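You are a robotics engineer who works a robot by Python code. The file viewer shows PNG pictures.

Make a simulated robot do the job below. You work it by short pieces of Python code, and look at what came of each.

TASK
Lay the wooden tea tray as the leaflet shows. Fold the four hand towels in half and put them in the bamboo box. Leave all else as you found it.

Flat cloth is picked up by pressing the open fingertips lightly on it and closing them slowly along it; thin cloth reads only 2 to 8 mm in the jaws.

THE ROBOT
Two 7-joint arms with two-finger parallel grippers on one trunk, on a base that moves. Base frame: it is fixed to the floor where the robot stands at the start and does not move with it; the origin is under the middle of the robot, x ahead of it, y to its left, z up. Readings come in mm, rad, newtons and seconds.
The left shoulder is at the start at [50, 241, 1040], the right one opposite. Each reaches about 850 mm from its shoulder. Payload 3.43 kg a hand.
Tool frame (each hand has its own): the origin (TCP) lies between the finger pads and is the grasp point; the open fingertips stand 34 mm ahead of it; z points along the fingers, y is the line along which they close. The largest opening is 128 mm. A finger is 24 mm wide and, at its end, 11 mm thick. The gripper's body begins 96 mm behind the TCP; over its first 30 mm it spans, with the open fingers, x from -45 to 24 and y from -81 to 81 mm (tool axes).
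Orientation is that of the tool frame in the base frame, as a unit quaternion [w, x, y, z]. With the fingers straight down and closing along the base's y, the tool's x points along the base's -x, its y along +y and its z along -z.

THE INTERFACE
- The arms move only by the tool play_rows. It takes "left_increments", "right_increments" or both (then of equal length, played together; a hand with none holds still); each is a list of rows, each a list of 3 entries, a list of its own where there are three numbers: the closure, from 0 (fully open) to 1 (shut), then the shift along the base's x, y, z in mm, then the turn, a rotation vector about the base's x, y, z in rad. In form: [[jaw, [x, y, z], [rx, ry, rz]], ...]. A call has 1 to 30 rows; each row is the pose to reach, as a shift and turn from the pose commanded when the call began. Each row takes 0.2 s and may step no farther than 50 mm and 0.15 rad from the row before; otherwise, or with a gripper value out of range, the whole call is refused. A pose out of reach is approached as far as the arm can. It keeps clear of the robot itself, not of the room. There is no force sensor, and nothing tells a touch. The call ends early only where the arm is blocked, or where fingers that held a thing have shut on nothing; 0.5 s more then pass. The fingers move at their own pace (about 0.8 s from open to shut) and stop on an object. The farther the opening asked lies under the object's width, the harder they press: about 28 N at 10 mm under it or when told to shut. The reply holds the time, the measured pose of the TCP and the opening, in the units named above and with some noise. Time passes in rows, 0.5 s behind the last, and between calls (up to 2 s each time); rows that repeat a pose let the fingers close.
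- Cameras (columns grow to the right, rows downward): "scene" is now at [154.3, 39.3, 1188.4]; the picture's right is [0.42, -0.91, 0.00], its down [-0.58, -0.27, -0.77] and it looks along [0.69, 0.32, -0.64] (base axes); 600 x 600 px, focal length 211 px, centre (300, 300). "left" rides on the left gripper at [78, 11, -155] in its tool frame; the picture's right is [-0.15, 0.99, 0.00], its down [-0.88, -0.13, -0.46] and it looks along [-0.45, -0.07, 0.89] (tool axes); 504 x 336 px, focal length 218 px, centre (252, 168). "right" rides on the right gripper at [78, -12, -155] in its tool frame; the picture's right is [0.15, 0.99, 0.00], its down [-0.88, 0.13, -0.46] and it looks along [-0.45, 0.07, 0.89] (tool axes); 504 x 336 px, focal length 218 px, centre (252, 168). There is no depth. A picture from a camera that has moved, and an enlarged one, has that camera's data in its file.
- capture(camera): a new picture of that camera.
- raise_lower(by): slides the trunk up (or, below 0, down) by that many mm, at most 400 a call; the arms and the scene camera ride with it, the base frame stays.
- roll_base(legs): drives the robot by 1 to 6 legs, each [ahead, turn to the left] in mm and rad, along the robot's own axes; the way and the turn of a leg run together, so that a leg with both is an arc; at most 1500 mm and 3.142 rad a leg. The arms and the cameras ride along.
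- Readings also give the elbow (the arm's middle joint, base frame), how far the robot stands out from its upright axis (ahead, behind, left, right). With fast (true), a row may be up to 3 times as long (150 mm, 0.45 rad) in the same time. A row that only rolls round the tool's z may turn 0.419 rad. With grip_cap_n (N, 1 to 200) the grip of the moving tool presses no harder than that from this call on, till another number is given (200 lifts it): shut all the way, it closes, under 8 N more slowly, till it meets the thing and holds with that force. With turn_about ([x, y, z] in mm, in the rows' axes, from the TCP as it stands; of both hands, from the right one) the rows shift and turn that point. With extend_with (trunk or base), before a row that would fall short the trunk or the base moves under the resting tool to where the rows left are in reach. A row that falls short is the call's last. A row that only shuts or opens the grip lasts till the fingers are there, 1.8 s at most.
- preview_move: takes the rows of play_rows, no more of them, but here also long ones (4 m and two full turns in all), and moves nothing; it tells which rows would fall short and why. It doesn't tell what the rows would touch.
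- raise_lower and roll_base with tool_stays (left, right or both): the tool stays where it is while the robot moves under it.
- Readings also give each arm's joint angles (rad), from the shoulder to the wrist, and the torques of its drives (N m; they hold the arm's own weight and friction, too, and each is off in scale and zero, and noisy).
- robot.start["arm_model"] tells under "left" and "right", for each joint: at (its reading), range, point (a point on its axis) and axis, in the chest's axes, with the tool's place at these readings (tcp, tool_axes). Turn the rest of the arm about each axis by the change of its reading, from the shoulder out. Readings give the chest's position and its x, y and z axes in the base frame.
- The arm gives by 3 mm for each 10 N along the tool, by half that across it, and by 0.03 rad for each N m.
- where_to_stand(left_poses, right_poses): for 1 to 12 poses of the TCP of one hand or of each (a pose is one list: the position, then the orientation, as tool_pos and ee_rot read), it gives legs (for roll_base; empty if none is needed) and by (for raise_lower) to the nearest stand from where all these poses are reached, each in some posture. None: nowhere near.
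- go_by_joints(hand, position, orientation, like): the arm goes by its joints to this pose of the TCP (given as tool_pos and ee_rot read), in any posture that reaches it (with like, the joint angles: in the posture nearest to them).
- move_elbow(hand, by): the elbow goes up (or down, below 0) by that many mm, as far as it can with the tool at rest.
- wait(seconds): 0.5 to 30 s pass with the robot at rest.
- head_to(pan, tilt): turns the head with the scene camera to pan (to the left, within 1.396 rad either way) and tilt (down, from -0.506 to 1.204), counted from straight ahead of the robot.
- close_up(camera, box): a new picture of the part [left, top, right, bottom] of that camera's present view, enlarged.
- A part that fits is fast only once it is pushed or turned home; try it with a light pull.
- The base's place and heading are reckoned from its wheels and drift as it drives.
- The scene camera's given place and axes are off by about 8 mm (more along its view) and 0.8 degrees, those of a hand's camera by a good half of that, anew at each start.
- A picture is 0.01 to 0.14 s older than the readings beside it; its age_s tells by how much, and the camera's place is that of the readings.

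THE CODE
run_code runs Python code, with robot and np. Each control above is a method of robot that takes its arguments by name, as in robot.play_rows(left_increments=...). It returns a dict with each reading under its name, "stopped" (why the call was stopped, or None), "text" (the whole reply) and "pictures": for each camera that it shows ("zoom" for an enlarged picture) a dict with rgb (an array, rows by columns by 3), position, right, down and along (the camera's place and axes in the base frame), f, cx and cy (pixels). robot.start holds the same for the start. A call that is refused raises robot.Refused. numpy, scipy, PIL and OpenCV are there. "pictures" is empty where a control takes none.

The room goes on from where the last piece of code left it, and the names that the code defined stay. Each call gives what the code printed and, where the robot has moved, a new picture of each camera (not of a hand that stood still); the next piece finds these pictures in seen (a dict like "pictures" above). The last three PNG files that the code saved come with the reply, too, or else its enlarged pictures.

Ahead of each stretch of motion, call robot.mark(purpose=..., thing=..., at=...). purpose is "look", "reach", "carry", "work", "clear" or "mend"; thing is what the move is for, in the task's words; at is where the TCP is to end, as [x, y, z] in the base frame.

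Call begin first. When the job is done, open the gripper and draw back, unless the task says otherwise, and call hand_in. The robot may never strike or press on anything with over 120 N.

Request:
begin()

```text
The code runs in /workdir/runs/start0.
t: 0.0
left_tool_pos: [391.4, 202.7, 1038.3]
left_ee_rot: [0.0, -0.001, 1.0, 0.0]
left_opening: 128.0
left_joint angles: [2.454, 0.738, -1.943, 1.777, -0.906, 1.703, -2.178]
left_joint torques: [10.16, -2.94, 3.7, -3.41, 0.05, -0.01, 0.02]
left_elbow: [209.0, 436.0, 1222.0]
right_tool_pos: [347.5, -134.7, 1038.9]
right_ee_rot: [0.0, 0.0, 1.0, 0.001]
right_opening: 128.0
right_joint angles: [2.353, 0.637, -1.709, 1.874, -0.874, 1.703, -1.901]
right_joint torques: [7.21, -1.63, 3.49, -3.82, -0.01, 0.14, 0.04]
right_elbow: [237.0, -410.0, 1222.0]
trunk travel left (down, up): [-211.0, 190.0]
robot x, y, heading: [0.5, -2.7, 0.001]
stands out: [440.0, 280.0, 510.0, 470.0]
chest position: [-0.0, 0.0, 1040.2]
chest axes: [[1.0, 0.0, 0.0], [0.0, 1.0, 0.0], [0.0, 0.0, 1.0]]
head pan, tilt: [0.436, 0.698]
at 0 s; pictures: scene, right, left
```

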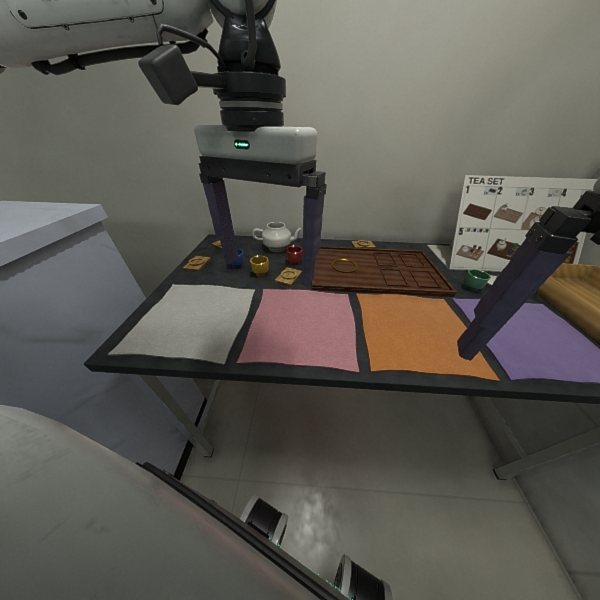

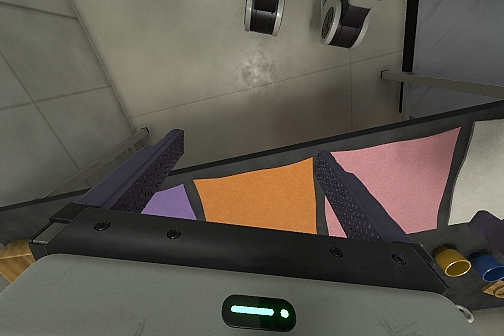

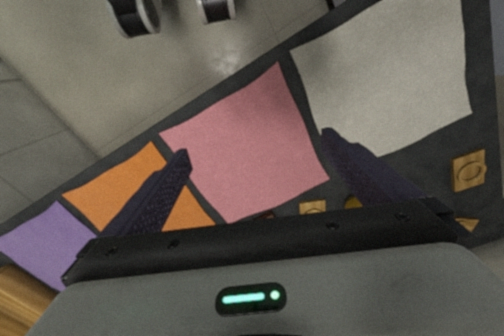

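```python
import json
from PIL import Image
print(robot.start.keys())
print(robot.start['arm_model'])
for k,v in robot.start['pictures'].items():
    print(k,{a:b for a,b in v.items() if a!='rgb'})
r=robot.close_up(camera='scene',box=[445,165,600,285])
print(r['text'])
Image.fromarray(r['pictures']['zoom']['rgb']).save('z1.png')
r=robot.close_up(camera='scene',box=[170,200,330,320])
Image.fromarray(r['pictures']['zoom']['rgb']).save('z2.png')
r=robot.close_up(camera='scene',box=[300,210,500,320])
Image.fromarray(r['pictures']['zoom']['rgb']).save('z3.png')
```

```text
dict_keys(['stopped', 'text', 't', 'left_tool_pos', 'left_ee_rot', 'left_opening', 'left_joint angles', 'left_joint torques', 'left_elbow', 'right_tool_pos', 'right_ee_rot', 'right_opening', 'right_joint angles', 'right_joint torques', 'right_elbow', 'trunk travel left (down, up)', 'robot x, y, heading', 'stands out', 'chest position', 'chest axes', 'head pan, tilt', 'pictures', 'arm_model'])
{'left': {'at': [2.45393, 0.73845, -1.94185, 1.77762, -0.90635, 1.70309, -2.17869], 'range': [[-1.15192, 2.96706], [-0.40143, 2.56563], [-2.56563, 2.56563], [0.03491, 2.51327], [-2.86234, 2.86234], [-2.00713, 2.00713], [-3.00197, 3.00197]], 'point': [[50.0, 176.7, 0.0], [50.0, 241.1, 0.0], [93.6, 303.8, 53.1], [209.1, 436.0, 182.3], [275.5, 368.4, 207.2], [391.3, 202.6, 234.1], [391.3, 202.6, 179.1]], 'axis': [[0.0, -1.0, 0.0], [-0.7728, 0.0, 0.6347], [-0.4693, -0.6732, -0.5715], [0.5653, 0.2681, -0.7801], [-0.5675, 0.8127, -0.132], [0.8198, 0.5726, 0.0005], [-0.0004, -0.0003, 1.0]], 'slides': [False, False, False, False, False, False, False], 'tcp': [391.4, 202.6, -1.9], 'tool_axes': [[-1.0, -0.0017, -0.0004], [-0.0017, 1.0, 0.0003], [0.0004, 0.0003, -1.0]]}, 'right': {'at': [2.35201, 0.63739, -1.7085, 1.87431, -0.87493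, 1.70396, -1.90136], 'range': [[-1.15192, 2.96706], [-0.40143, 2.56563], [-2.56563, 2.56563], [0.03491, 2.51327], [-2.86234, 2.86234], [-2.00713, 2.00713], [-3.00197, 3.00197]], 'point': [[50.0, -176.8, 0.0], [50.0, -241.2, 0.0], [103.1, -296.5, 52.6], [237.2, -409.7, 181.8], [282.0, -326.3, 207.4], [347.5, -135.0, 234.7], [347.5, -135.0, 179.7]], 'axis': [[0.0, -1.0, 0.0], [0.7042, 0.0, -0.71], [0.5707, -0.5951, 0.5659], [-0.6395, 0.1103, 0.7608], [0.321, 0.9375, 0.134], [-0.9461, 0.3239, 0.0003], [0.0001, 0.0013, -1.0]], 'slides': [False, False, False, False, False, False, False], 'tcp': [347.5, -134.7, -1.3], 'tool_axes': [[-1.0, -0.0007, -0.0001], [-0.0007, 1.0, 0.0013], [0.0001, 0.0013, -1.0]]}}
scene {'position': array([ 154.3,   39.3, 1188.4]), 'right': array([ 0.4231, -0.9061,  0.    ]), 'down': array([-0.5828, -0.2721, -0.7657]), 'along': array([ 0.6938,  0.3239, -0.6432]), 'f': 211.0, 'cx': 300.0, 'cy': 300.0, 'age_s': 0.02}
right {'position': array([ 269.9, -146.3, 1193.7]), 'right': array([-0.1478,  0.989 ,  0.001 ]), 'down': array([0.8805, 0.131 , 0.4556]), 'along': array([ 0.4505,  0.0683, -0.8902]), 'f': 218.1, 'cx': 252.0, 'cy': 168.0, 'age_s': 0.034}
left {'position': array([ 313.7,  214.5, 1192.9]), 'right': array([1.440e-01, 9.896e-01, 1.000e-04]), 'down': array([ 0.8809, -0.1283,  0.4557]), 'along': array([ 0.451 , -0.0656, -0.8902]), 'f': 218.1, 'cx': 252.0, 'cy': 168.0, 'age_s': 0.023}
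3.87 times; it has an f, cx and cy of its own
at 0 s; pictures: z1.png, z2.png, z3.png
```

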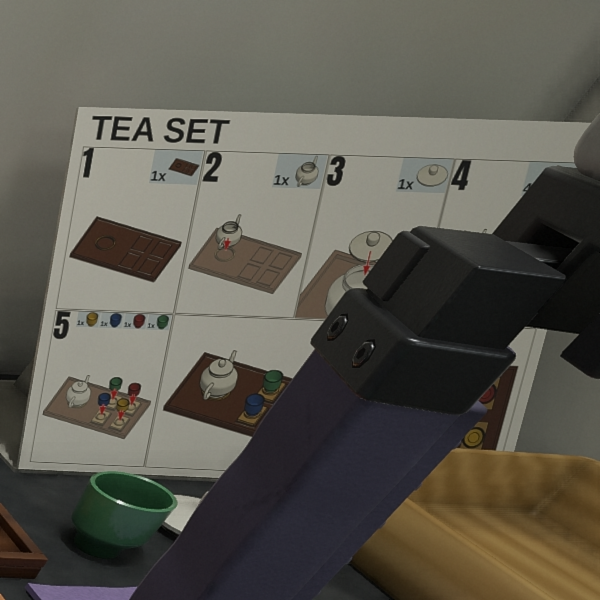

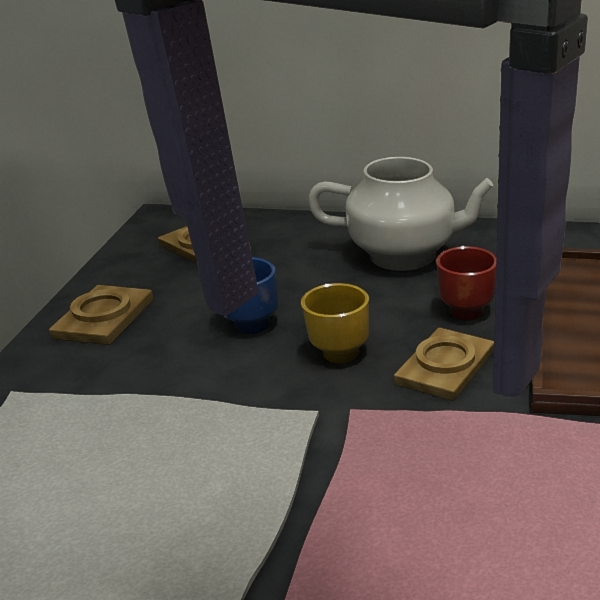

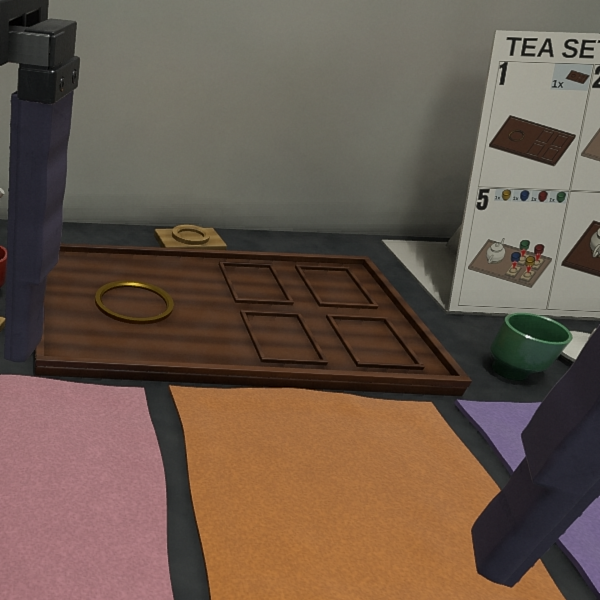

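```python
def ray(c,u,v):
    d=np.array(c['along'])+np.array(c['right'])*(u-c['cx'])/c['f']+np.array(c['down'])*(v-c['cy'])/c['f']
    return np.array(c['position'],float), d/np.linalg.norm(d)
def tri(obs):
    A=np.zeros((3,3));b=np.zeros(3)
    rs=[ray(*o) for o in obs]
    for p,d in rs:
        M=np.eye(3)-np.outer(d,d);A+=M;b+=M@p
    x=np.linalg.solve(A,b)
    res=[np.linalg.norm((np.eye(3)-np.outer(d,d))@(x-p)) for p,d in rs]
    return x.round(1),np.round(res,1)
def onz(c,u,v,z):
    p,d=ray(c,u,v);return (p+d*(z-p[2])/d[2]).round(1)
def proj(c,P):
    q=np.array(P,float)-np.array(c['position'])
    a=q@np.array(c['along'])
    return np.array([c['cx']+c['f']*(q@np.array(c['right']))/a, c['cy']+c['f']*(q@np.array(c['down']))/a])
P0=robot.start['pictures']
S,L,R=P0['scene'],P0['left'],P0['right']
print(tri([(S,238,362),(L,279,62),(R,461,127)]))
print(tri([(S,359,372),(L,160,133)]))
print(tri([(S,263,289),(L,329,179),(R,437,233)]))
print(tri([(S,371,371),(L,153,142),(R,312,157)]))
print(tri([(S,499,380),(L,63,195),(R,193,180)]))
print(tri([(S,172,284),(L,471,113)]))
print(tri([(S,197,262),(L,469,171)]))
```

```text
(array([328.5, 258.5, 802.3]), array([6.7, 2.2, 4.8]))
(array([413.1,  29.7, 807.3]), array([0.4, 0.4]))
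(array([564. , 342.9, 806.9]), array([8.9, 7.1, 8.2]))
(array([433.1,   3.8, 792. ]), array([4.4, 1.2, 3.5]))
(array([ 521.6, -232.8,  793.5]), array([4.2, 1.7, 3.3]))
(array([436.2, 548.3, 850.3]), array([7.4, 7.4]))
(array([536.5, 558.7, 864.3]), array([4., 4.]))
at 0 s; pictures: none, as the robot has not moved
```

```python
import cv2
def ortho(c,z,x0,x1,y0,y1,s=1.0,ang=0.0,org=(0,0),grid=50):
    # picture up = +x' , left=+y' in a frame turned by ang about org
    H=int((x1-x0)*s);W=int((y1-y0)*s)
    xs=x1-(np.arange(H)+.5)/s; ys=y1-(np.arange(W)+.5)/s
    X,Y=np.meshgrid(xs,ys,indexing='ij')
    ca,sa=np.cos(ang),np.sin(ang)
    Q=np.stack([org[0]+ca*X-sa*Y,org[1]+sa*X+ca*Y,np.full_like(X,z)],-1)-np.array(c['position'])
    a=Q@np.array(c['along'])
    u=c['cx']+c['f']*(Q@np.array(c['right']))/a; v=c['cy']+c['f']*(Q@np.array(c['down']))/a
    u[a<=0]=-10
    im=cv2.remap(c['rgb'],(u-.5).astype('f4'),(v-.5).astype('f4'),cv2.INTER_CUBIC)
    im=np.ascontiguousarray(im)
    if grid:
        ov=im.copy()
        for x in range(int(np.ceil(x0/grid))*grid,int(x1)+1,grid):
            r=int((x1-x)*s);cv2.line(ov,(0,r),(W,r),(0,255,255),1);cv2.putText(im,str(x),(2,r-2),0,0.35,(255,255,0),1);cv2.putText(ov,str(x),(2,r-2),0,0.35,(255,255,0),1)
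        for y in range(int(np.ceil(y0/grid))*grid,int(y1)+1,grid):
            cc=int((y1-y)*s);cv2.line(ov,(cc,0),(cc,H),(0,255,255),1);cv2.putText(im,str(y),(cc+2,10),0,0.35,(255,255,0),1);cv2.putText(ov,str(y),(cc+2,10),0,0.35,(255,255,0),1)
        im=cv2.addWeighted(im,0.75,ov,0.25,0)
    return im
def save(im,n): Image.fromarray(im).save(n)
robot.mark(purpose='look',thing='bamboo box and leaflet',at=[347.5,-134.7,1038.9])
r=robot.head_to(pan=-0.25,tilt=0.65)
print(r['text'])
S1=r['pictures']['scene'] if 'scene' in r['pictures'] else robot.capture(camera='scene')['pictures']['scene']
save(ortho(S,800,200,1200,-700,800,0.7),'o1.png')
save(ortho(S1,800,200,1200,-800,700,0.7),'o2.png')
```

```text
t: 1.5
left_tool_pos: [391.4, 202.6, 1038.3]
left_ee_rot: [0.0, -0.001, 1.0, 0.0]
left_opening: 128.0
left_joint angles: [2.454, 0.738, -1.943, 1.777, -0.906, 1.703, -2.178]
left_joint torques: [10.14, -2.84, 3.51, -3.52, 0.03, -0.08, 0.08]
left_elbow: [209.0, 436.0, 1222.0]
right_tool_pos: [347.5, -134.7, 1038.9]
right_ee_rot: [0.0, 0.0, 1.0, 0.001]
right_opening: 128.0
right_joint angles: [2.353, 0.637, -1.709, 1.874, -0.874, 1.703, -1.901]
right_joint torques: [7.15, -1.72, 3.56, -3.97, 0.0, 0.13, 0.01]
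right_elbow: [237.0, -410.0, 1222.0]
trunk travel left (down, up): [-211.0, 190.0]
robot x, y, heading: [0.5, -2.7, 0.001]
stands out: [440.0, 280.0, 510.0, 470.0]
chest position: [-0.0, 0.0, 1040.2]
chest axes: [[1.0, 0.0, 0.0], [0.0, 1.0, 0.0], [0.0, 0.0, 1.0]]
head pan, tilt: [-0.25, 0.648]
at 1 s; pictures: scene, o1.png, o2.png
```

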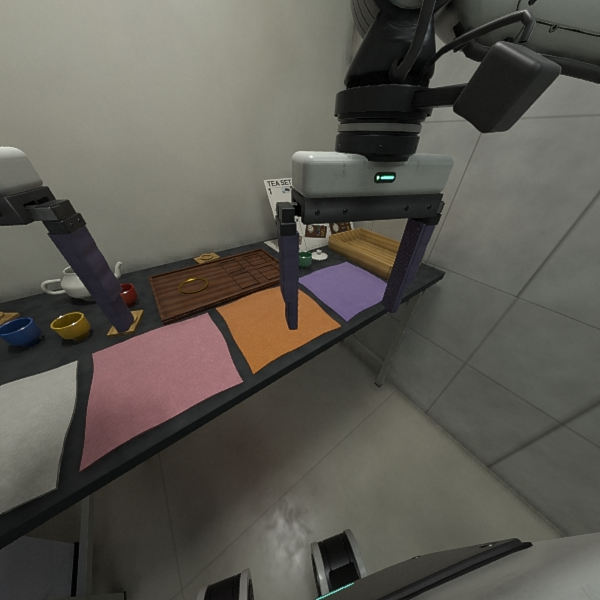

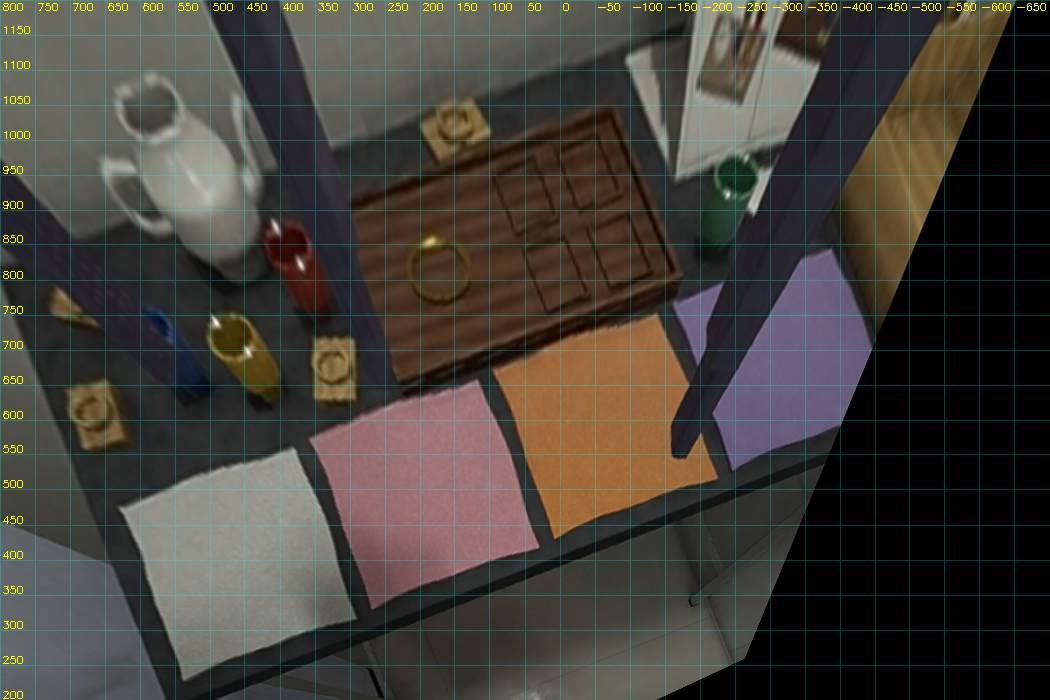

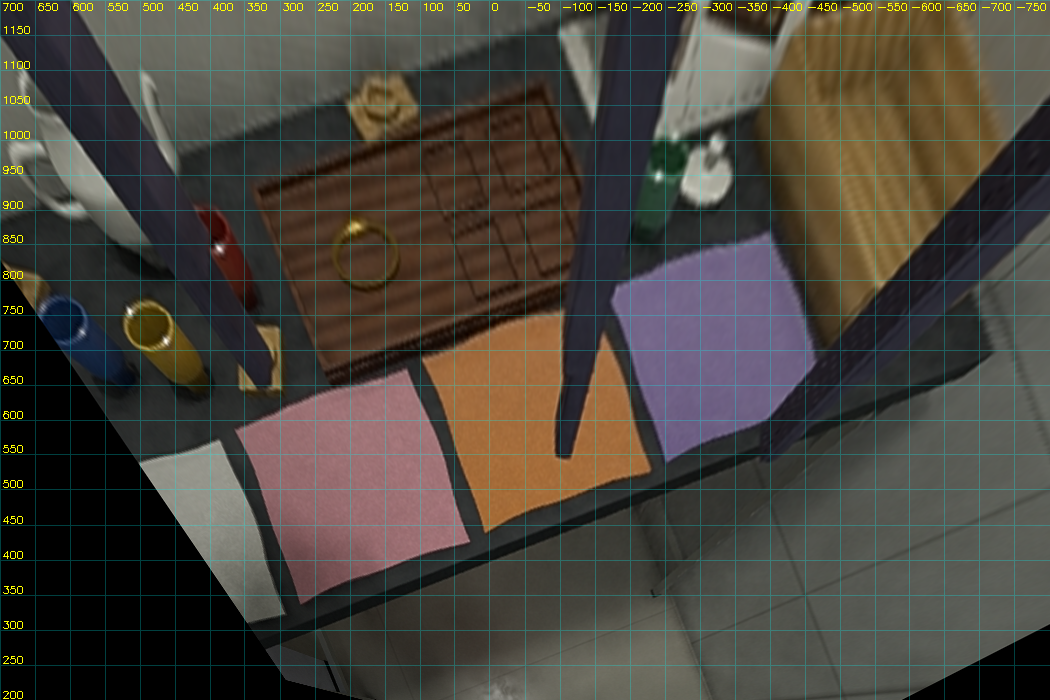

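```python
def zoom(cam,box,n=None):
    r=robot.close_up(camera=cam,box=[int(b) for b in box]);z=r['pictures']['zoom']
    if n: save(z['rgb'],n)
    return z
z1=zoom('scene',[255,170,365,280],'z1.png')
z2=zoom('scene',[300,200,460,320],'z2.png')
print({a:b for a,b in S1.items() if a!='rgb'})
```

```text
{'position': array([ 162.2,  -23.6, 1193.2]), 'right': array([-0.2477, -0.9688,  0.    ]), 'down': array([-0.5849,  0.1495, -0.7972]), 'along': array([ 0.7724, -0.1975, -0.6037]), 'f': 211.0, 'cx': 300.0, 'cy': 300.0, 'age_s': 0.017}
at 1 s; pictures: z1.png, z2.png
```

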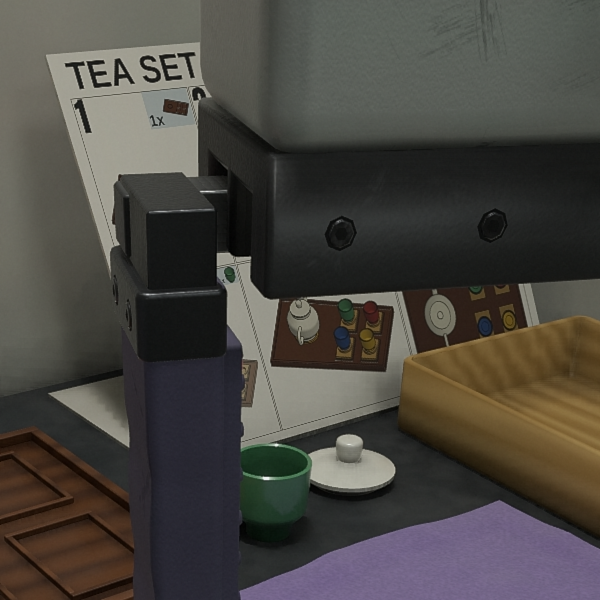

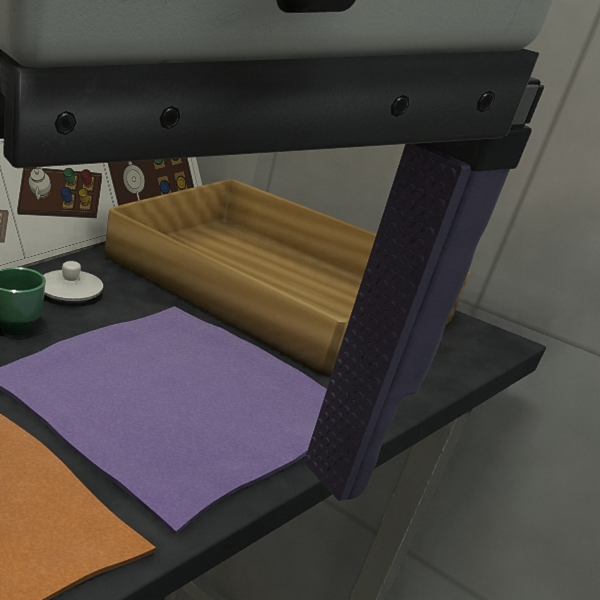

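```python
za=zoom('right',[200,0,400,133],'z1.png')
zb=zoom('left',[80,0,280,133],'z2.png')
zc=zoom('scene',[180,400,400,600],'z3.png')
print(tri([(L,135,15),(R,262,15),(S,360,580),(S1,335,560)]))
print(tri([(L,215,5),(R,345,25),(S,265,520),(S1,225,590)]))
```

```text
(array([ 163. , -114.6,  402.8]), array([ 8.6, 18.7, 17.7,  6.2]))
(array([167.1, 128.8, 433. ]), array([ 3.5, 24.8, 11.2, 20.9]))
at 1 s; pictures: z1.png, z2.png, z3.png
```

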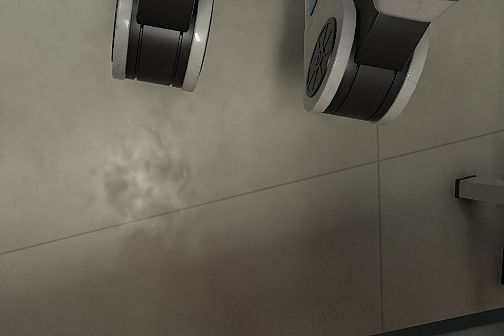

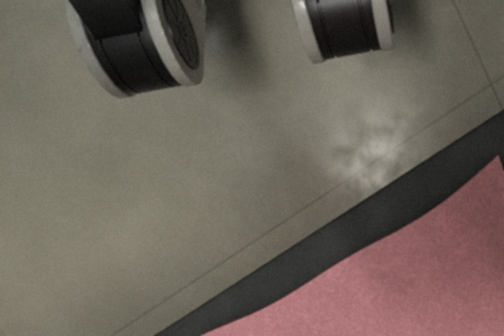

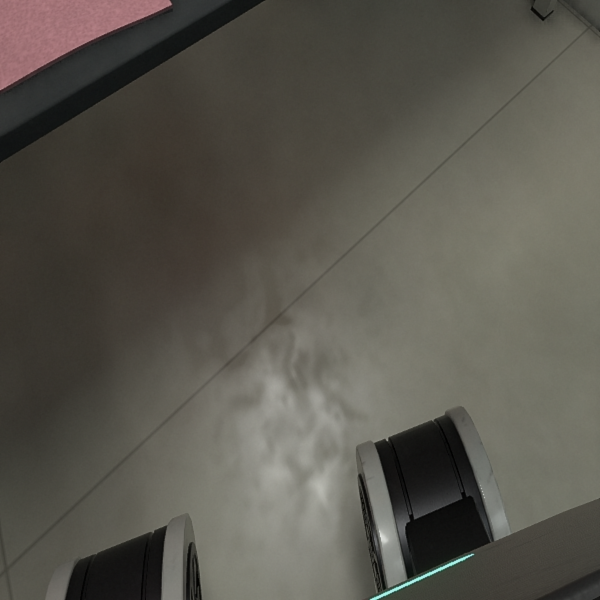

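```python
from scipy.spatial.transform import Rotation as Ro
from scipy.optimize import least_squares
AM=robot.start['arm_model']
def fk(h,q,full=False):
    m=AM[h];Rm=np.eye(3);t=np.zeros(3);pts=[]
    for i in range(7):
        ax=np.array(m['axis'][i]);ax=ax/np.linalg.norm(ax);p=np.array(m['point'][i])
        pts.append(Rm@p+t)
        Ri=Ro.from_rotvec(ax*(q[i]-m['at'][i])).as_matrix()
        t=Rm@(p-Ri@p)+t;Rm=Rm@Ri
    P=Rm@np.array(m['tcp'])+t;RR=Rm@np.array(m['tool_axes']).T
    return (P,RR,pts) if full else (P,RR)
for q4 in [0.035,0.1,0.2,0.3,0.5]:
    q=np.array(AM['left']['at']);q[3]=q4
    P,RR,pts=fk('left',q,True);print(q4,np.linalg.norm(pts[5]-pts[1]))
r=robot.preview_move(left_increments=[[0,[d,40,-200],[0,0,0]] for d in (100,200,240,260,280,300)])
print(r['text']);print(r.keys())
r=robot.preview_move(right_increments=[[0,[0,0,-250],[0,1.3,0]]]+[[0,[-d,0,-250],[0,1.3,0]] for d in range(100,400,20)])
print(r['text'])
```

```text
0.035 610.5819037554912
0.1 611.2140871351172
0.2 610.926480788297
0.3 609.1122948468974
0.5 600.9261448662489
left hand would fall short: row 5, 6 (row 5: joint 7 at its end (1 is at the shoulder); short by 11.0 mm and 0.0 rad; no clear posture reaches the last pose from here; it does with the base 100.0 mm ahead and 0.0 to the left; it does with the tool turned by [0.367, -0.367, 0.0] rad about the base axes; with extend_with the robot looks for a place from which the rows are in reach)
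dict_keys(['stopped', 'text', 'left hand would fall short', 'pictures'])
right hand would fall short: row 1, 6, 7, 8, 9, 10, 11, 12, 13, 14, 15, 16 (row 1: joint 3, 6 at its end (1 is at the shoulder); short by 7.0 mm and 0.035 rad; no clear posture reaches the last pose from here; it does with the base -200.0 mm ahead and 0.0 to the left and the trunk moved by -150.0; with extend_with the robot looks for a place from which the rows are in reach)
at 1 s; pictures: scene
```

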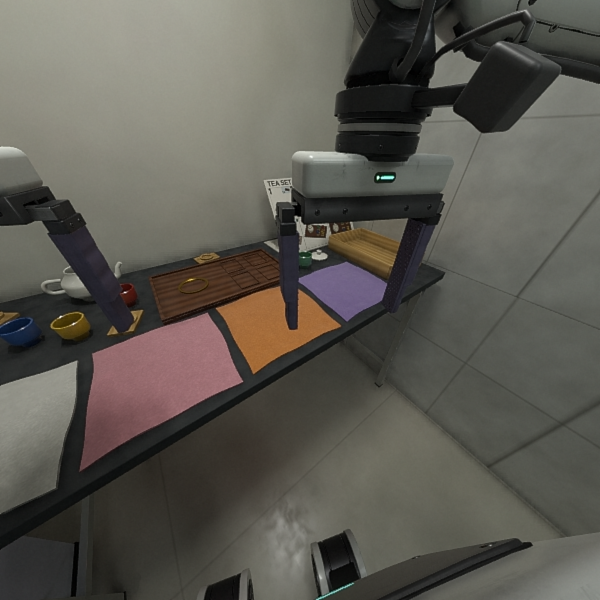

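```python
ST=robot.start
def q2R(q): return Ro.from_quat([q[1],q[2],q[3],q[0]]).as_matrix()
def R2q(Rm):
    x=Ro.from_matrix(Rm).as_quat();return [float(x[3]),float(x[0]),float(x[1]),float(x[2])]
CMD={h:[np.array(ST[h+'_tool_pos'],float),q2R(ST[h+'_ee_rot'])] for h in('left','right')}
RD=np.diag([-1.,1,-1])
def Rz(a): return Ro.from_rotvec([0,0,a]).as_matrix()
def Ry(a): return Ro.from_rotvec([0,a,0]).as_matrix()
def Rx(a): return Ro.from_rotvec([a,0,0]).as_matrix()
def inc(h,P,Rm,j=0):
    p0,R0=CMD[h]
    return [float(j),[float(v) for v in np.array(P)-p0],[float(v) for v in Ro.from_matrix(Rm@R0.T).as_rotvec()]]
def pv(h,poses,j=0):
    r=robot.preview_move(**{h+'_increments':[inc(h,P,Rm,j) for P,Rm in poses]});return r['text']
for y in (0,-100,-200):
  for z in (800,):
    Rm=Ry(0.9)@RD
    xs=list(range(260,0,-20))
    print(y,z,xs,pv('right',[([300,-134,900],Ry(0.5)@RD)]+[([x,y,z],Rm) for x in xs],1)[:330])
```

```text
0 800 [260, 240, 220, 200, 180, 160, 140, 120, 100, 80, 60, 40, 20] right hand would fall short: row 7, 8, 9, 10, 11, 12, 13, 14 (row 7: the arm would meet the robot's body; short by 10.0 mm and 0.0 rad; no clear posture reaches the last pose from here; it does with the base -200.0 mm ahead and 0.0 to the left; with extend_with the robot looks for a place from which the rows are in reach)
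-100 800 [260, 240, 220, 200, 180, 160, 140, 120, 100, 80, 60, 40, 20] right hand would fall short: row 7, 8, 9, 10, 11, 12, 13, 14 (row 7: the arm would meet the robot's body; short by 10.0 mm and 0.0 rad; no clear posture reaches the last pose from here; it does with the base -200.0 mm ahead and 0.0 to the left; with extend_with the robot looks for a place from which the rows are in reach)
-200 800 [260, 240, 220, 200, 180, 160, 140, 120, 100, 80, 60, 40, 20] right hand would fall short: row 7, 8, 9, 10, 11, 12, 13, 14 (row 7: the arm would meet the robot's body; short by 10.0 mm and 0.0 rad; no clear posture reaches the last pose from here; it does with the base -200.0 mm ahead and 0.0 to the left; with extend_with the robot looks for a place from which the rows are in reach)
at 1 s; pictures: scene
```

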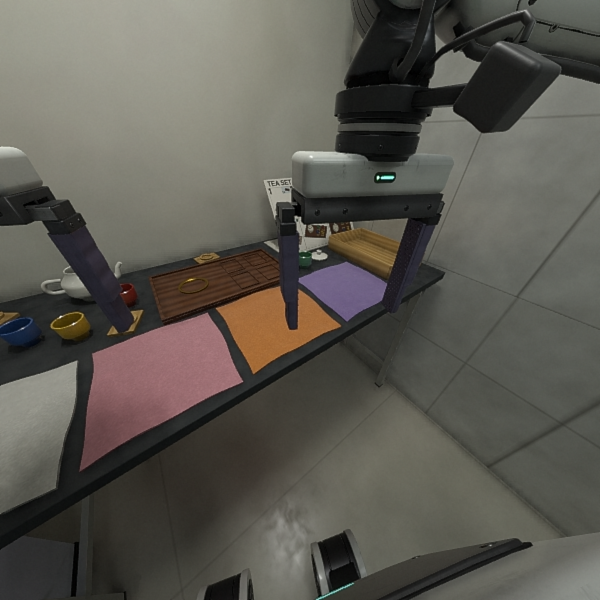

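```python
import re
def first(t):
    m=re.search(r'\(row (\d+): ([^;]*); short by ([\d.]+)',t)
    return (int(m.group(1)),m.group(2),float(m.group(3))) if m else None
for x in (100,50,0,-60,-120):
  for z in (800,700):
    Rm=Rx(0.7)@Rz(-np.pi/2)@RD
    ys=list(range(-400,-100,15))
    f=first(pv('right',[([300,-400,900],Rz(-0.8)@RD)]+[([x,y,z],Rm) for y in ys],1))
    print(x,z,f, None if not f else ys[max(0,f[0]-2)]-f[2])
for z in (900,850,750,700,650,600):
    Rm=Ry(0.9)@RD
    xs=list(range(300,0,-20))
    f=first(pv('right',[([300,-134,900],Ry(0.5)@RD)]+[([x,-100,z],Rm) for x in xs],1))
    print('front',z,f,None if not f else xs[max(0,f[0]-2)]+f[2])
```

```text
100 800 (9, 'joint 4 at its end (1 is at the shoulder)', 7.0) -302.0
100 700 (13, 'joint 4 at its end (1 is at the shoulder)', 6.0) -241.0
50 800 (9, 'joint 2, 4 at its end (1 is at the shoulder)', 13.0) -308.0
50 700 (13, 'joint 4 at its end (1 is at the shoulder)', 14.0) -249.0
0 800 (2, 'joint 2 at its end (1 is at the shoulder)', 76.0) -476.0
0 700 (13, 'joint 4 at its end (1 is at the shoulder)', 7.0) -242.0
-60 800 (2, 'joint 2 at its end (1 is at the shoulder)', 141.0) -541.0
-60 700 (15, 'joint 3, 4, 7 at its end (1 is at the shoulder)', 16.0) -221.0
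-120 800 (2, 'joint 2, 6 at its end (1 is at the shoulder)', 199.0) -599.0
-120 700 (10, 'joint 2, 3 at its end (1 is at the shoulder)', 16.0) -296.0
front 900 (9, "the arm would meet the robot's body", 12.0) 172.0
front 850 (9, "the arm would meet the robot's body", 12.0) 172.0
front 750 (11, "the arm would meet the robot's body", 21.0) 141.0
front 700 (11, "the arm would meet the robot's body", 21.0) 141.0
front 650 (11, "the arm would meet the robot's body", 21.0) 141.0
front 600 (9, "the arm would meet the robot's body", 10.0) 170.0
at 1 s; pictures: scene
```

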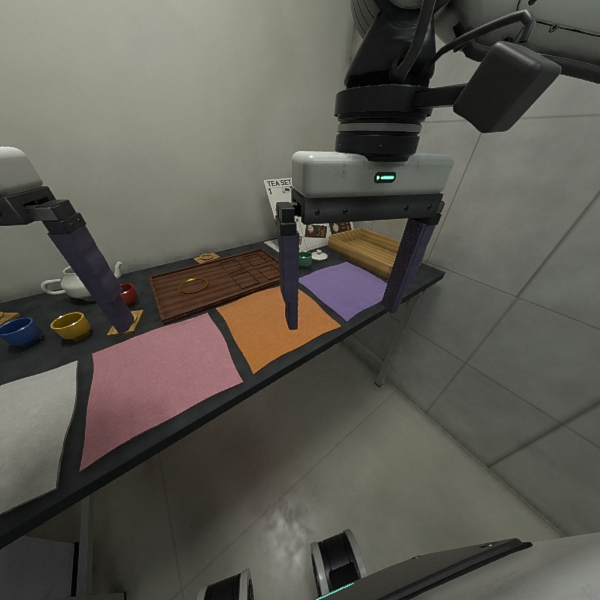

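```python
from scipy.spatial.transform import Slerp
def RT(yaw,tilt=0.,far=True):
    return Rz(yaw)@Ry(-tilt)@(Rz(np.pi) if far else np.eye(3))@RD
def iks(h,P,Rm,q0=None,n=30,seed=0):
    # P,Rm in chest frame
    rg=np.array(AM[h]['range']);rs=np.random.RandomState(seed);out=[]
    def f(q,qr):
        p,r=fk(h,q);return np.r_[(p-P)/100,Ro.from_matrix(r@Rm.T).as_rotvec(),0.003*(q-qr)]
    for i in range(n):
        qi=np.clip(q0,rg[:,0]+1e-3,rg[:,1]-1e-3) if (q0 is not None and i==0) else rs.uniform(rg[:,0],rg[:,1])
        s=least_squares(f,qi,bounds=(rg[:,0],rg[:,1]),args=(qi,),max_nfev=60)
        if np.linalg.norm(s.fun[:6])<5e-3: out.append(s.x)
    return out
q=np.array(ST['right_joint angles'])
for dy in np.arange(0,3.3,0.4):
    for sgn in (1,-1):
        print(round(sgn*dy,1),first(pv('right',[(np.array([347,-135,1039])*(1-s)+s*np.array([320,-400,1020]),Rz(sgn*dy*s)@RD) for s in (0.33,0.66,1)])),end=' | ')
    print()
```

```text
0.0 None | -0.0 None | 
0.4 None | -0.4 None | 
0.8 (3, 'joint 6, 7 at its end (1 is at the shoulder)', 47.0) | -0.8 None | 
1.2 (3, 'joint 6, 7 at its end (1 is at the shoulder)', 87.0) | -1.2 None | 
1.6 (2, 'joint 6, 7 at its end (1 is at the shoulder)', 24.0) | -1.6 None | 
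2.0 (2, 'joint 6, 7 at its end (1 is at the shoulder)', 45.0) | -2.0 None | 
2.4 (2, 'joint 6, 7 at its end (1 is at the shoulder)', 61.0) | -2.4 None | 
2.8 (2, 'joint 6, 7 at its end (1 is at the shoulder)', 74.0) | -2.8 None | 
3.2 (2, 'joint 6, 7 at its end (1 is at the shoulder)', 84.0) | -3.2 (3, 'joint 6, 7 at its end (1 is at the shoulder)', 45.0) |
at 1 s; pictures: scene
```

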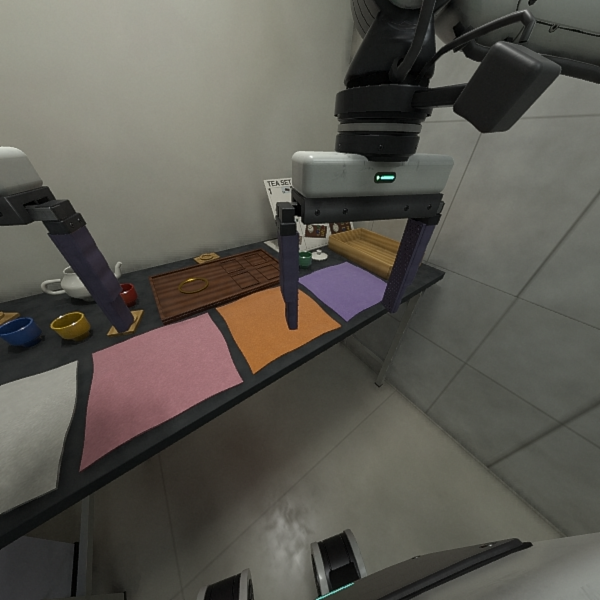

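```python
JAW={'left':0.,'right':0.}
LAST=dict(r)
def sync(r,hs=('left','right')):
    for h in hs: CMD[h]=[np.array(r[h+'_tool_pos'],float),q2R(r[h+'_ee_rot'])]
def path(h,wps,v=40.,w=0.13,blend=0.,ease=True,nrows=None):
    """wps: list of (P,R,jaw) ; returns list of poses, evenly timed, eased at the ends"""
    K=[(CMD[h][0],CMD[h][1],JAW[h])]
    for p in wps:
        K.append((np.array(p[0],float),K[-1][1] if p[1] is None else p[1],K[-1][2] if (len(p)<3 or p[2] is None) else p[2]))
    T=[0.]
    for i,(a,b) in enumerate(zip(K[:-1],K[1:])):
        vv=wps[i][3] if len(wps[i])>3 else v
        T.append(T[-1]+max(np.linalg.norm(b[0]-a[0])/vv,Ro.from_matrix(b[1]@a[1].T).magnitude()/w,1e-3))
    T=np.array(T);tot=T[-1]
    sl=Slerp(T,Ro.from_matrix([k[1] for k in K]));PP=np.array([k[0] for k in K]);JJ=np.array([k[2] for k in K])
    n=nrows or max(1,int(np.ceil(tot+(1.0 if ease and tot>1 else 0))))
    sp=np.ones(n)
    if ease and n>=3: sp[0]=sp[-1]=0.5
    ts=np.cumsum(sp)/sp.sum()*tot
    out=[]
    for t in ts:
        t=min(t,tot);b=min(blend,t,tot-t)
        tt=np.linspace(t-b,t+b,7)
        P=np.array([np.interp(tt,T,PP[:,k]).mean() for k in range(3)])
        out.append((P,sl(t).as_matrix(),float(np.interp(t,T,JJ))))
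    return out
def show(r,hs):
    print('t',r['t'],'stopped',r['stopped'],'base',r['robot x, y, heading'],'chest',r['chest position'])
    for h in hs: print(' ',h,r[h+'_tool_pos'],'err',(np.array(r[h+'_tool_pos'])-CMD[h][0]).round(1),'rerr',Ro.from_matrix(q2R(r[h+'_ee_rot'])@CMD[h][1].T).as_rotvec().round(3),'open',r[h+'_opening'],'q',r[h+'_joint angles'],'elbow',r[h+'_elbow'])
def play(D,check=True,**kw):
    global LAST
    hs=list(D);n=max(len(D[h]) for h in hs)
    for h in hs: D[h]=list(D[h])+[D[h][-1]]*(n-len(D[h]))
    for i in range(0,n,30):
        args={h+'_increments':[inc(h,*p) for p in D[h][i:i+30]] for h in hs}
        if check:
            t=robot.preview_move(**args)['text']
            if 'would fall short' in t: print('PREVIEW',t);raise RuntimeError('short')
        r=robot.play_rows(**args,**kw);LAST=r
        if r['stopped']:
            print('STOP',r['text']);sync(r,hs)
            for h in hs: JAW[h]=D[h][min(n,i+30)-1][2]
            raise RuntimeError('stopped')
        for h in hs:
            p=D[h][min(n,i+30)-1];CMD[h]=[p[0].copy(),p[1].copy()];JAW[h]=p[2]
    show(r,hs);return r
def go(h,wps,check=True,kw={},**k): return play({h:path(h,wps,**k)},check,**kw)
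def cap(c): return robot.capture(camera=c)['pictures'][c]
tgt=[320,-310,940]
print(pv('right',[(tgt,Ry(0.9)@RD)]))
robot.mark(purpose='look',thing='leaflet',at=tgt)
r=go('right',[(tgt,Ry(0.9)@RD)])
print(r['pictures'].keys())
z1=zoom('scene',[255,170,365,280],'z1.png')
```

```text
every row is in reach
t 3.5 stopped None base [0.5, -2.7, 0.001] chest [-0.0, 0.1, 1040.3]
  right [319.5, -310.9, 940.2] err [-0.5 -0.9  0.2] rerr [ 0.002  0.    -0.005] open 128.0 q [2.255, 0.719, -2.473, 1.557, -0.593, 2.011, -2.608] elbow [247.0, -436.0, 1181.0]
dict_keys([])
at 3 s; pictures: scene, right, z1.png
```

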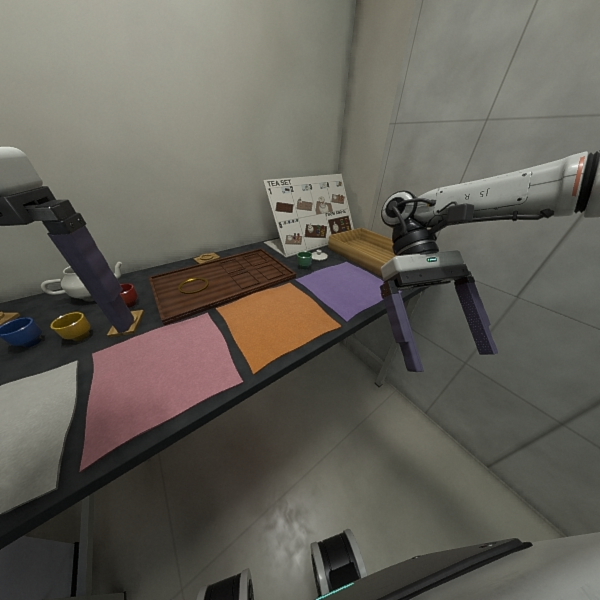

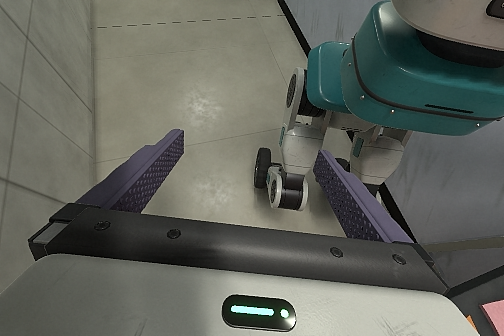

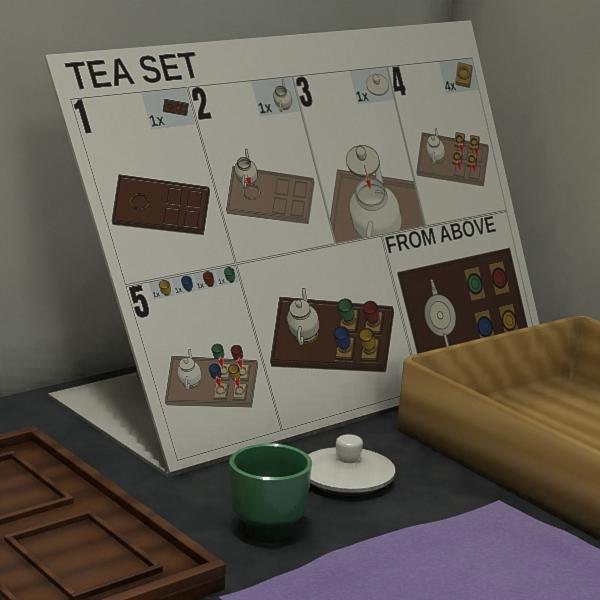

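```python
R2=seen['right'];S2=seen['scene']
print({a:b for a,b in R2.items() if a!='rgb'})
z1=zoom('scene',[300,205,356,245],'z1.png')
z2=zoom('scene',[290,178,346,218],'z2.png')
z3=zoom('right',[230,0,504,220],'z3.png')
for uv in [(288,85),(290,115),(308,55),(343,70),(345,100),(368,120),(470,133),(255,170),(270,195),(287,208)]:
    print(uv,[tuple(onz(R2,*uv,z)) for z in (800,700,600,400,100)])
```

```text
{'position': array([ 392.9, -322.7, 1097. ]), 'right': array([-0.0873,  0.9895,  0.1156]), 'down': array([ 0.9042,  0.1274, -0.4076]), 'along': array([-0.4181,  0.0689, -0.9058]), 'f': 218.1, 'cx': 252.0, 'cy': 168.0, 'age_s': 0.036}
(288, 85) [(np.float64(77.6), np.float64(-248.1), np.float64(800.0)), (np.float64(-28.5), np.float64(-223.0), np.float64(700.0)), (np.float64(-134.7), np.float64(-197.9), np.float64(600.0)), (np.float64(-347.0), np.float64(-147.6), np.float64(400.0)), (np.float64(-665.4), np.float64(-72.3), np.float64(100.0))]
(290, 115) [(np.float64(146.3), np.float64(-243.3), np.float64(800.0)), (np.float64(63.3), np.float64(-216.5), np.float64(700.0)), (np.float64(-19.7), np.float64(-189.8), np.float64(600.0)), (np.float64(-185.7), np.float64(-136.3), np.float64(400.0)), (np.float64(-434.8), np.float64(-56.1), np.float64(100.0))]
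(308, 55) [(np.float64(-13.1), np.float64(-207.9), np.float64(800.0)), (np.float64(-149.8), np.float64(-169.3), np.float64(700.0)), (np.float64(-286.5), np.float64(-130.6), np.float64(600.0)), (np.float64(-559.9), np.float64(-53.3), np.float64(400.0)), (np.float64(-970.0), np.float64(62.6), np.float64(100.0))]
(343, 70) [(np.float64(13.8), np.float64(-135.8), np.float64(800.0)), (np.float64(-113.8), np.float64(-72.8), np.float64(700.0)), (np.float64(-241.5), np.float64(-9.9), np.float64(600.0)), (np.float64(-496.7), np.float64(116.0), np.float64(400.0)), (np.float64(-879.7), np.float64(304.9), np.float64(100.0))]
(345, 100) [(np.float64(92.7), np.float64(-139.0), np.float64(800.0)), (np.float64(-8.4), np.float64(-77.2), np.float64(700.0)), (np.float64(-109.4), np.float64(-15.3), np.float64(600.0)), (np.float64(-311.6), np.float64(108.4), np.float64(400.0)), (np.float64(-614.8), np.float64(293.9), np.float64(100.0))]
(368, 120) [(np.float64(131.7), np.float64(-99.5), np.float64(800.0)), (np.float64(43.8), np.float64(-24.3), np.float64(700.0)), (np.float64(-44.1), np.float64(50.8), np.float64(600.0)), (np.float64(-220.0), np.float64(201.1), np.float64(400.0)), (np.float64(-483.8), np.float64(426.6), np.float64(100.0))]
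(470, 133) [(np.float64(126.4), np.float64(102.4), np.float64(800.0)), (np.float64(36.6), np.float64(245.5), np.float64(700.0)), (np.float64(-53.1), np.float64(388.7), np.float64(600.0)), (np.float64(-232.6), np.float64(674.9), np.float64(400.0)), (np.float64(-501.8), np.float64(1104.4), np.float64(100.0))]
(255, 170) [(np.float64(258.5), np.float64(-295.3), np.float64(800.0)), (np.float64(213.2), np.float64(-286.1), np.float64(700.0)), (np.float64(167.9), np.float64(-276.9), np.float64(600.0)), (np.float64(77.4), np.float64(-258.5), np.float64(400.0)), (np.float64(-58.4), np.float64(-230.8), np.float64(100.0))]
(270, 195) [(np.float64(294.6), np.float64(-270.5), np.float64(800.0)), (np.float64(261.5), np.float64(-252.9), np.float64(700.0)), (np.float64(228.4), np.float64(-235.4), np.float64(600.0)), (np.float64(162.2), np.float64(-200.2), np.float64(400.0)), (np.float64(62.9), np.float64(-147.5), np.float64(100.0))]
(287, 208) [(np.float64(310.7), np.float64(-245.2), np.float64(800.0)), (np.float64(283.0), np.float64(-219.1), np.float64(700.0)), (np.float64(255.3), np.float64(-193.0), np.float64(600.0)), (np.float64(200.0), np.float64(-140.8), np.float64(400.0)), (np.float64(116.9), np.float64(-62.5), np.float64(100.0))]
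at 3 s; pictures: z1.png, z2.png, z3.png
```

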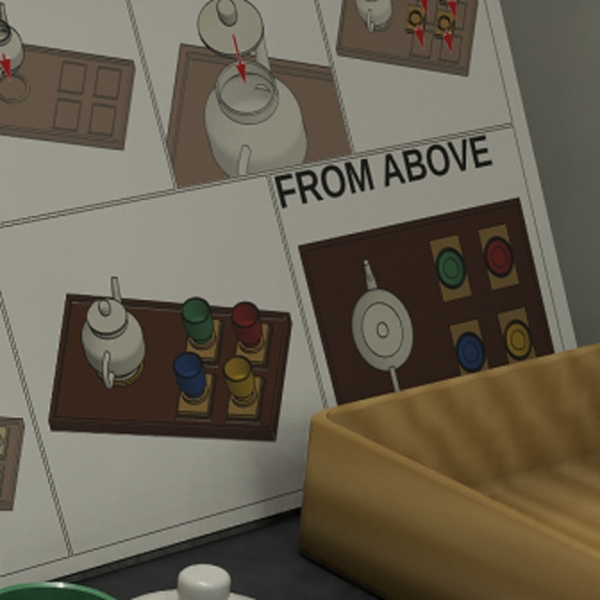

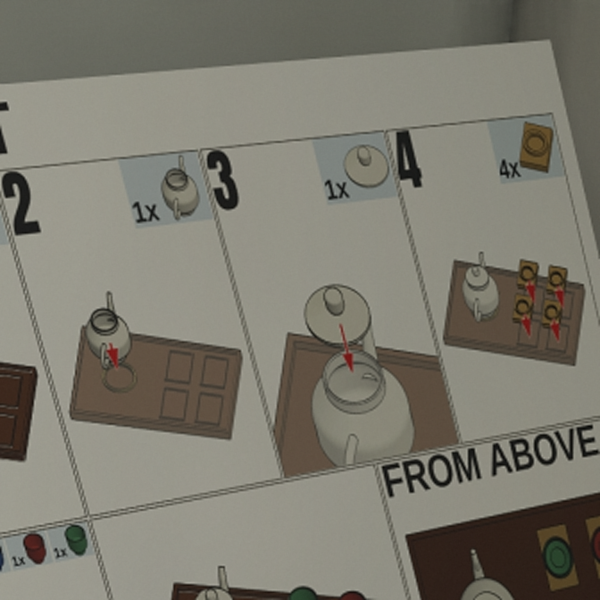

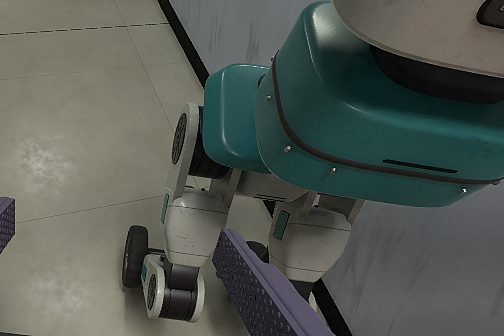

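```python
for nm,ob in dict(pinkNL=[(L,279,62),(R,461.5,126.5)],orNL=[(L,154,141.5),(R,312.5,157)],orNR=[(L,63,195),(R,193,180)],puNL=[(L,57,200),(R,184,183)]).items():
    print(nm,tri(ob))
TH=0.375
a=ortho(L,800,330,700,-450,480,1.1,TH);b=ortho(R,800,330,700,-450,480,1.1,TH)
save(np.vstack([a,b]),'o1.png')
zt=zoom('scene',[0,230,200,400]);zt2=zoom('scene',[140,230,340,400]);zt3=zoom('scene',[260,200,460,400])
def mosaic(cs,*a,**k):
    out=None
    for c in cs:
        im=ortho(c,*a,**dict(k,grid=0))
        out=im if out is None else np.where(im.sum(-1,keepdims=True)>0,im,out)
    return out
save(ortho(S,800,330,1100,-600,500,1.0,TH),'o2.png')
save(ortho(S2,800,330,1100,-980,200,1.0,TH),'o3.png')
```

```text
pinkNL (array([327.7, 257. , 797.4]), array([0.5, 0.5]))
orNL (array([432.6,   3. , 788.2]), array([0.5, 0.5]))
orNR (array([ 521.3, -235.6,  792.4]), array([1.3, 1.3]))
puNL (array([ 530.9, -254.2,  793.8]), array([1.4, 1.4]))
at 3 s; pictures: o1.png, o2.png, o3.png
```

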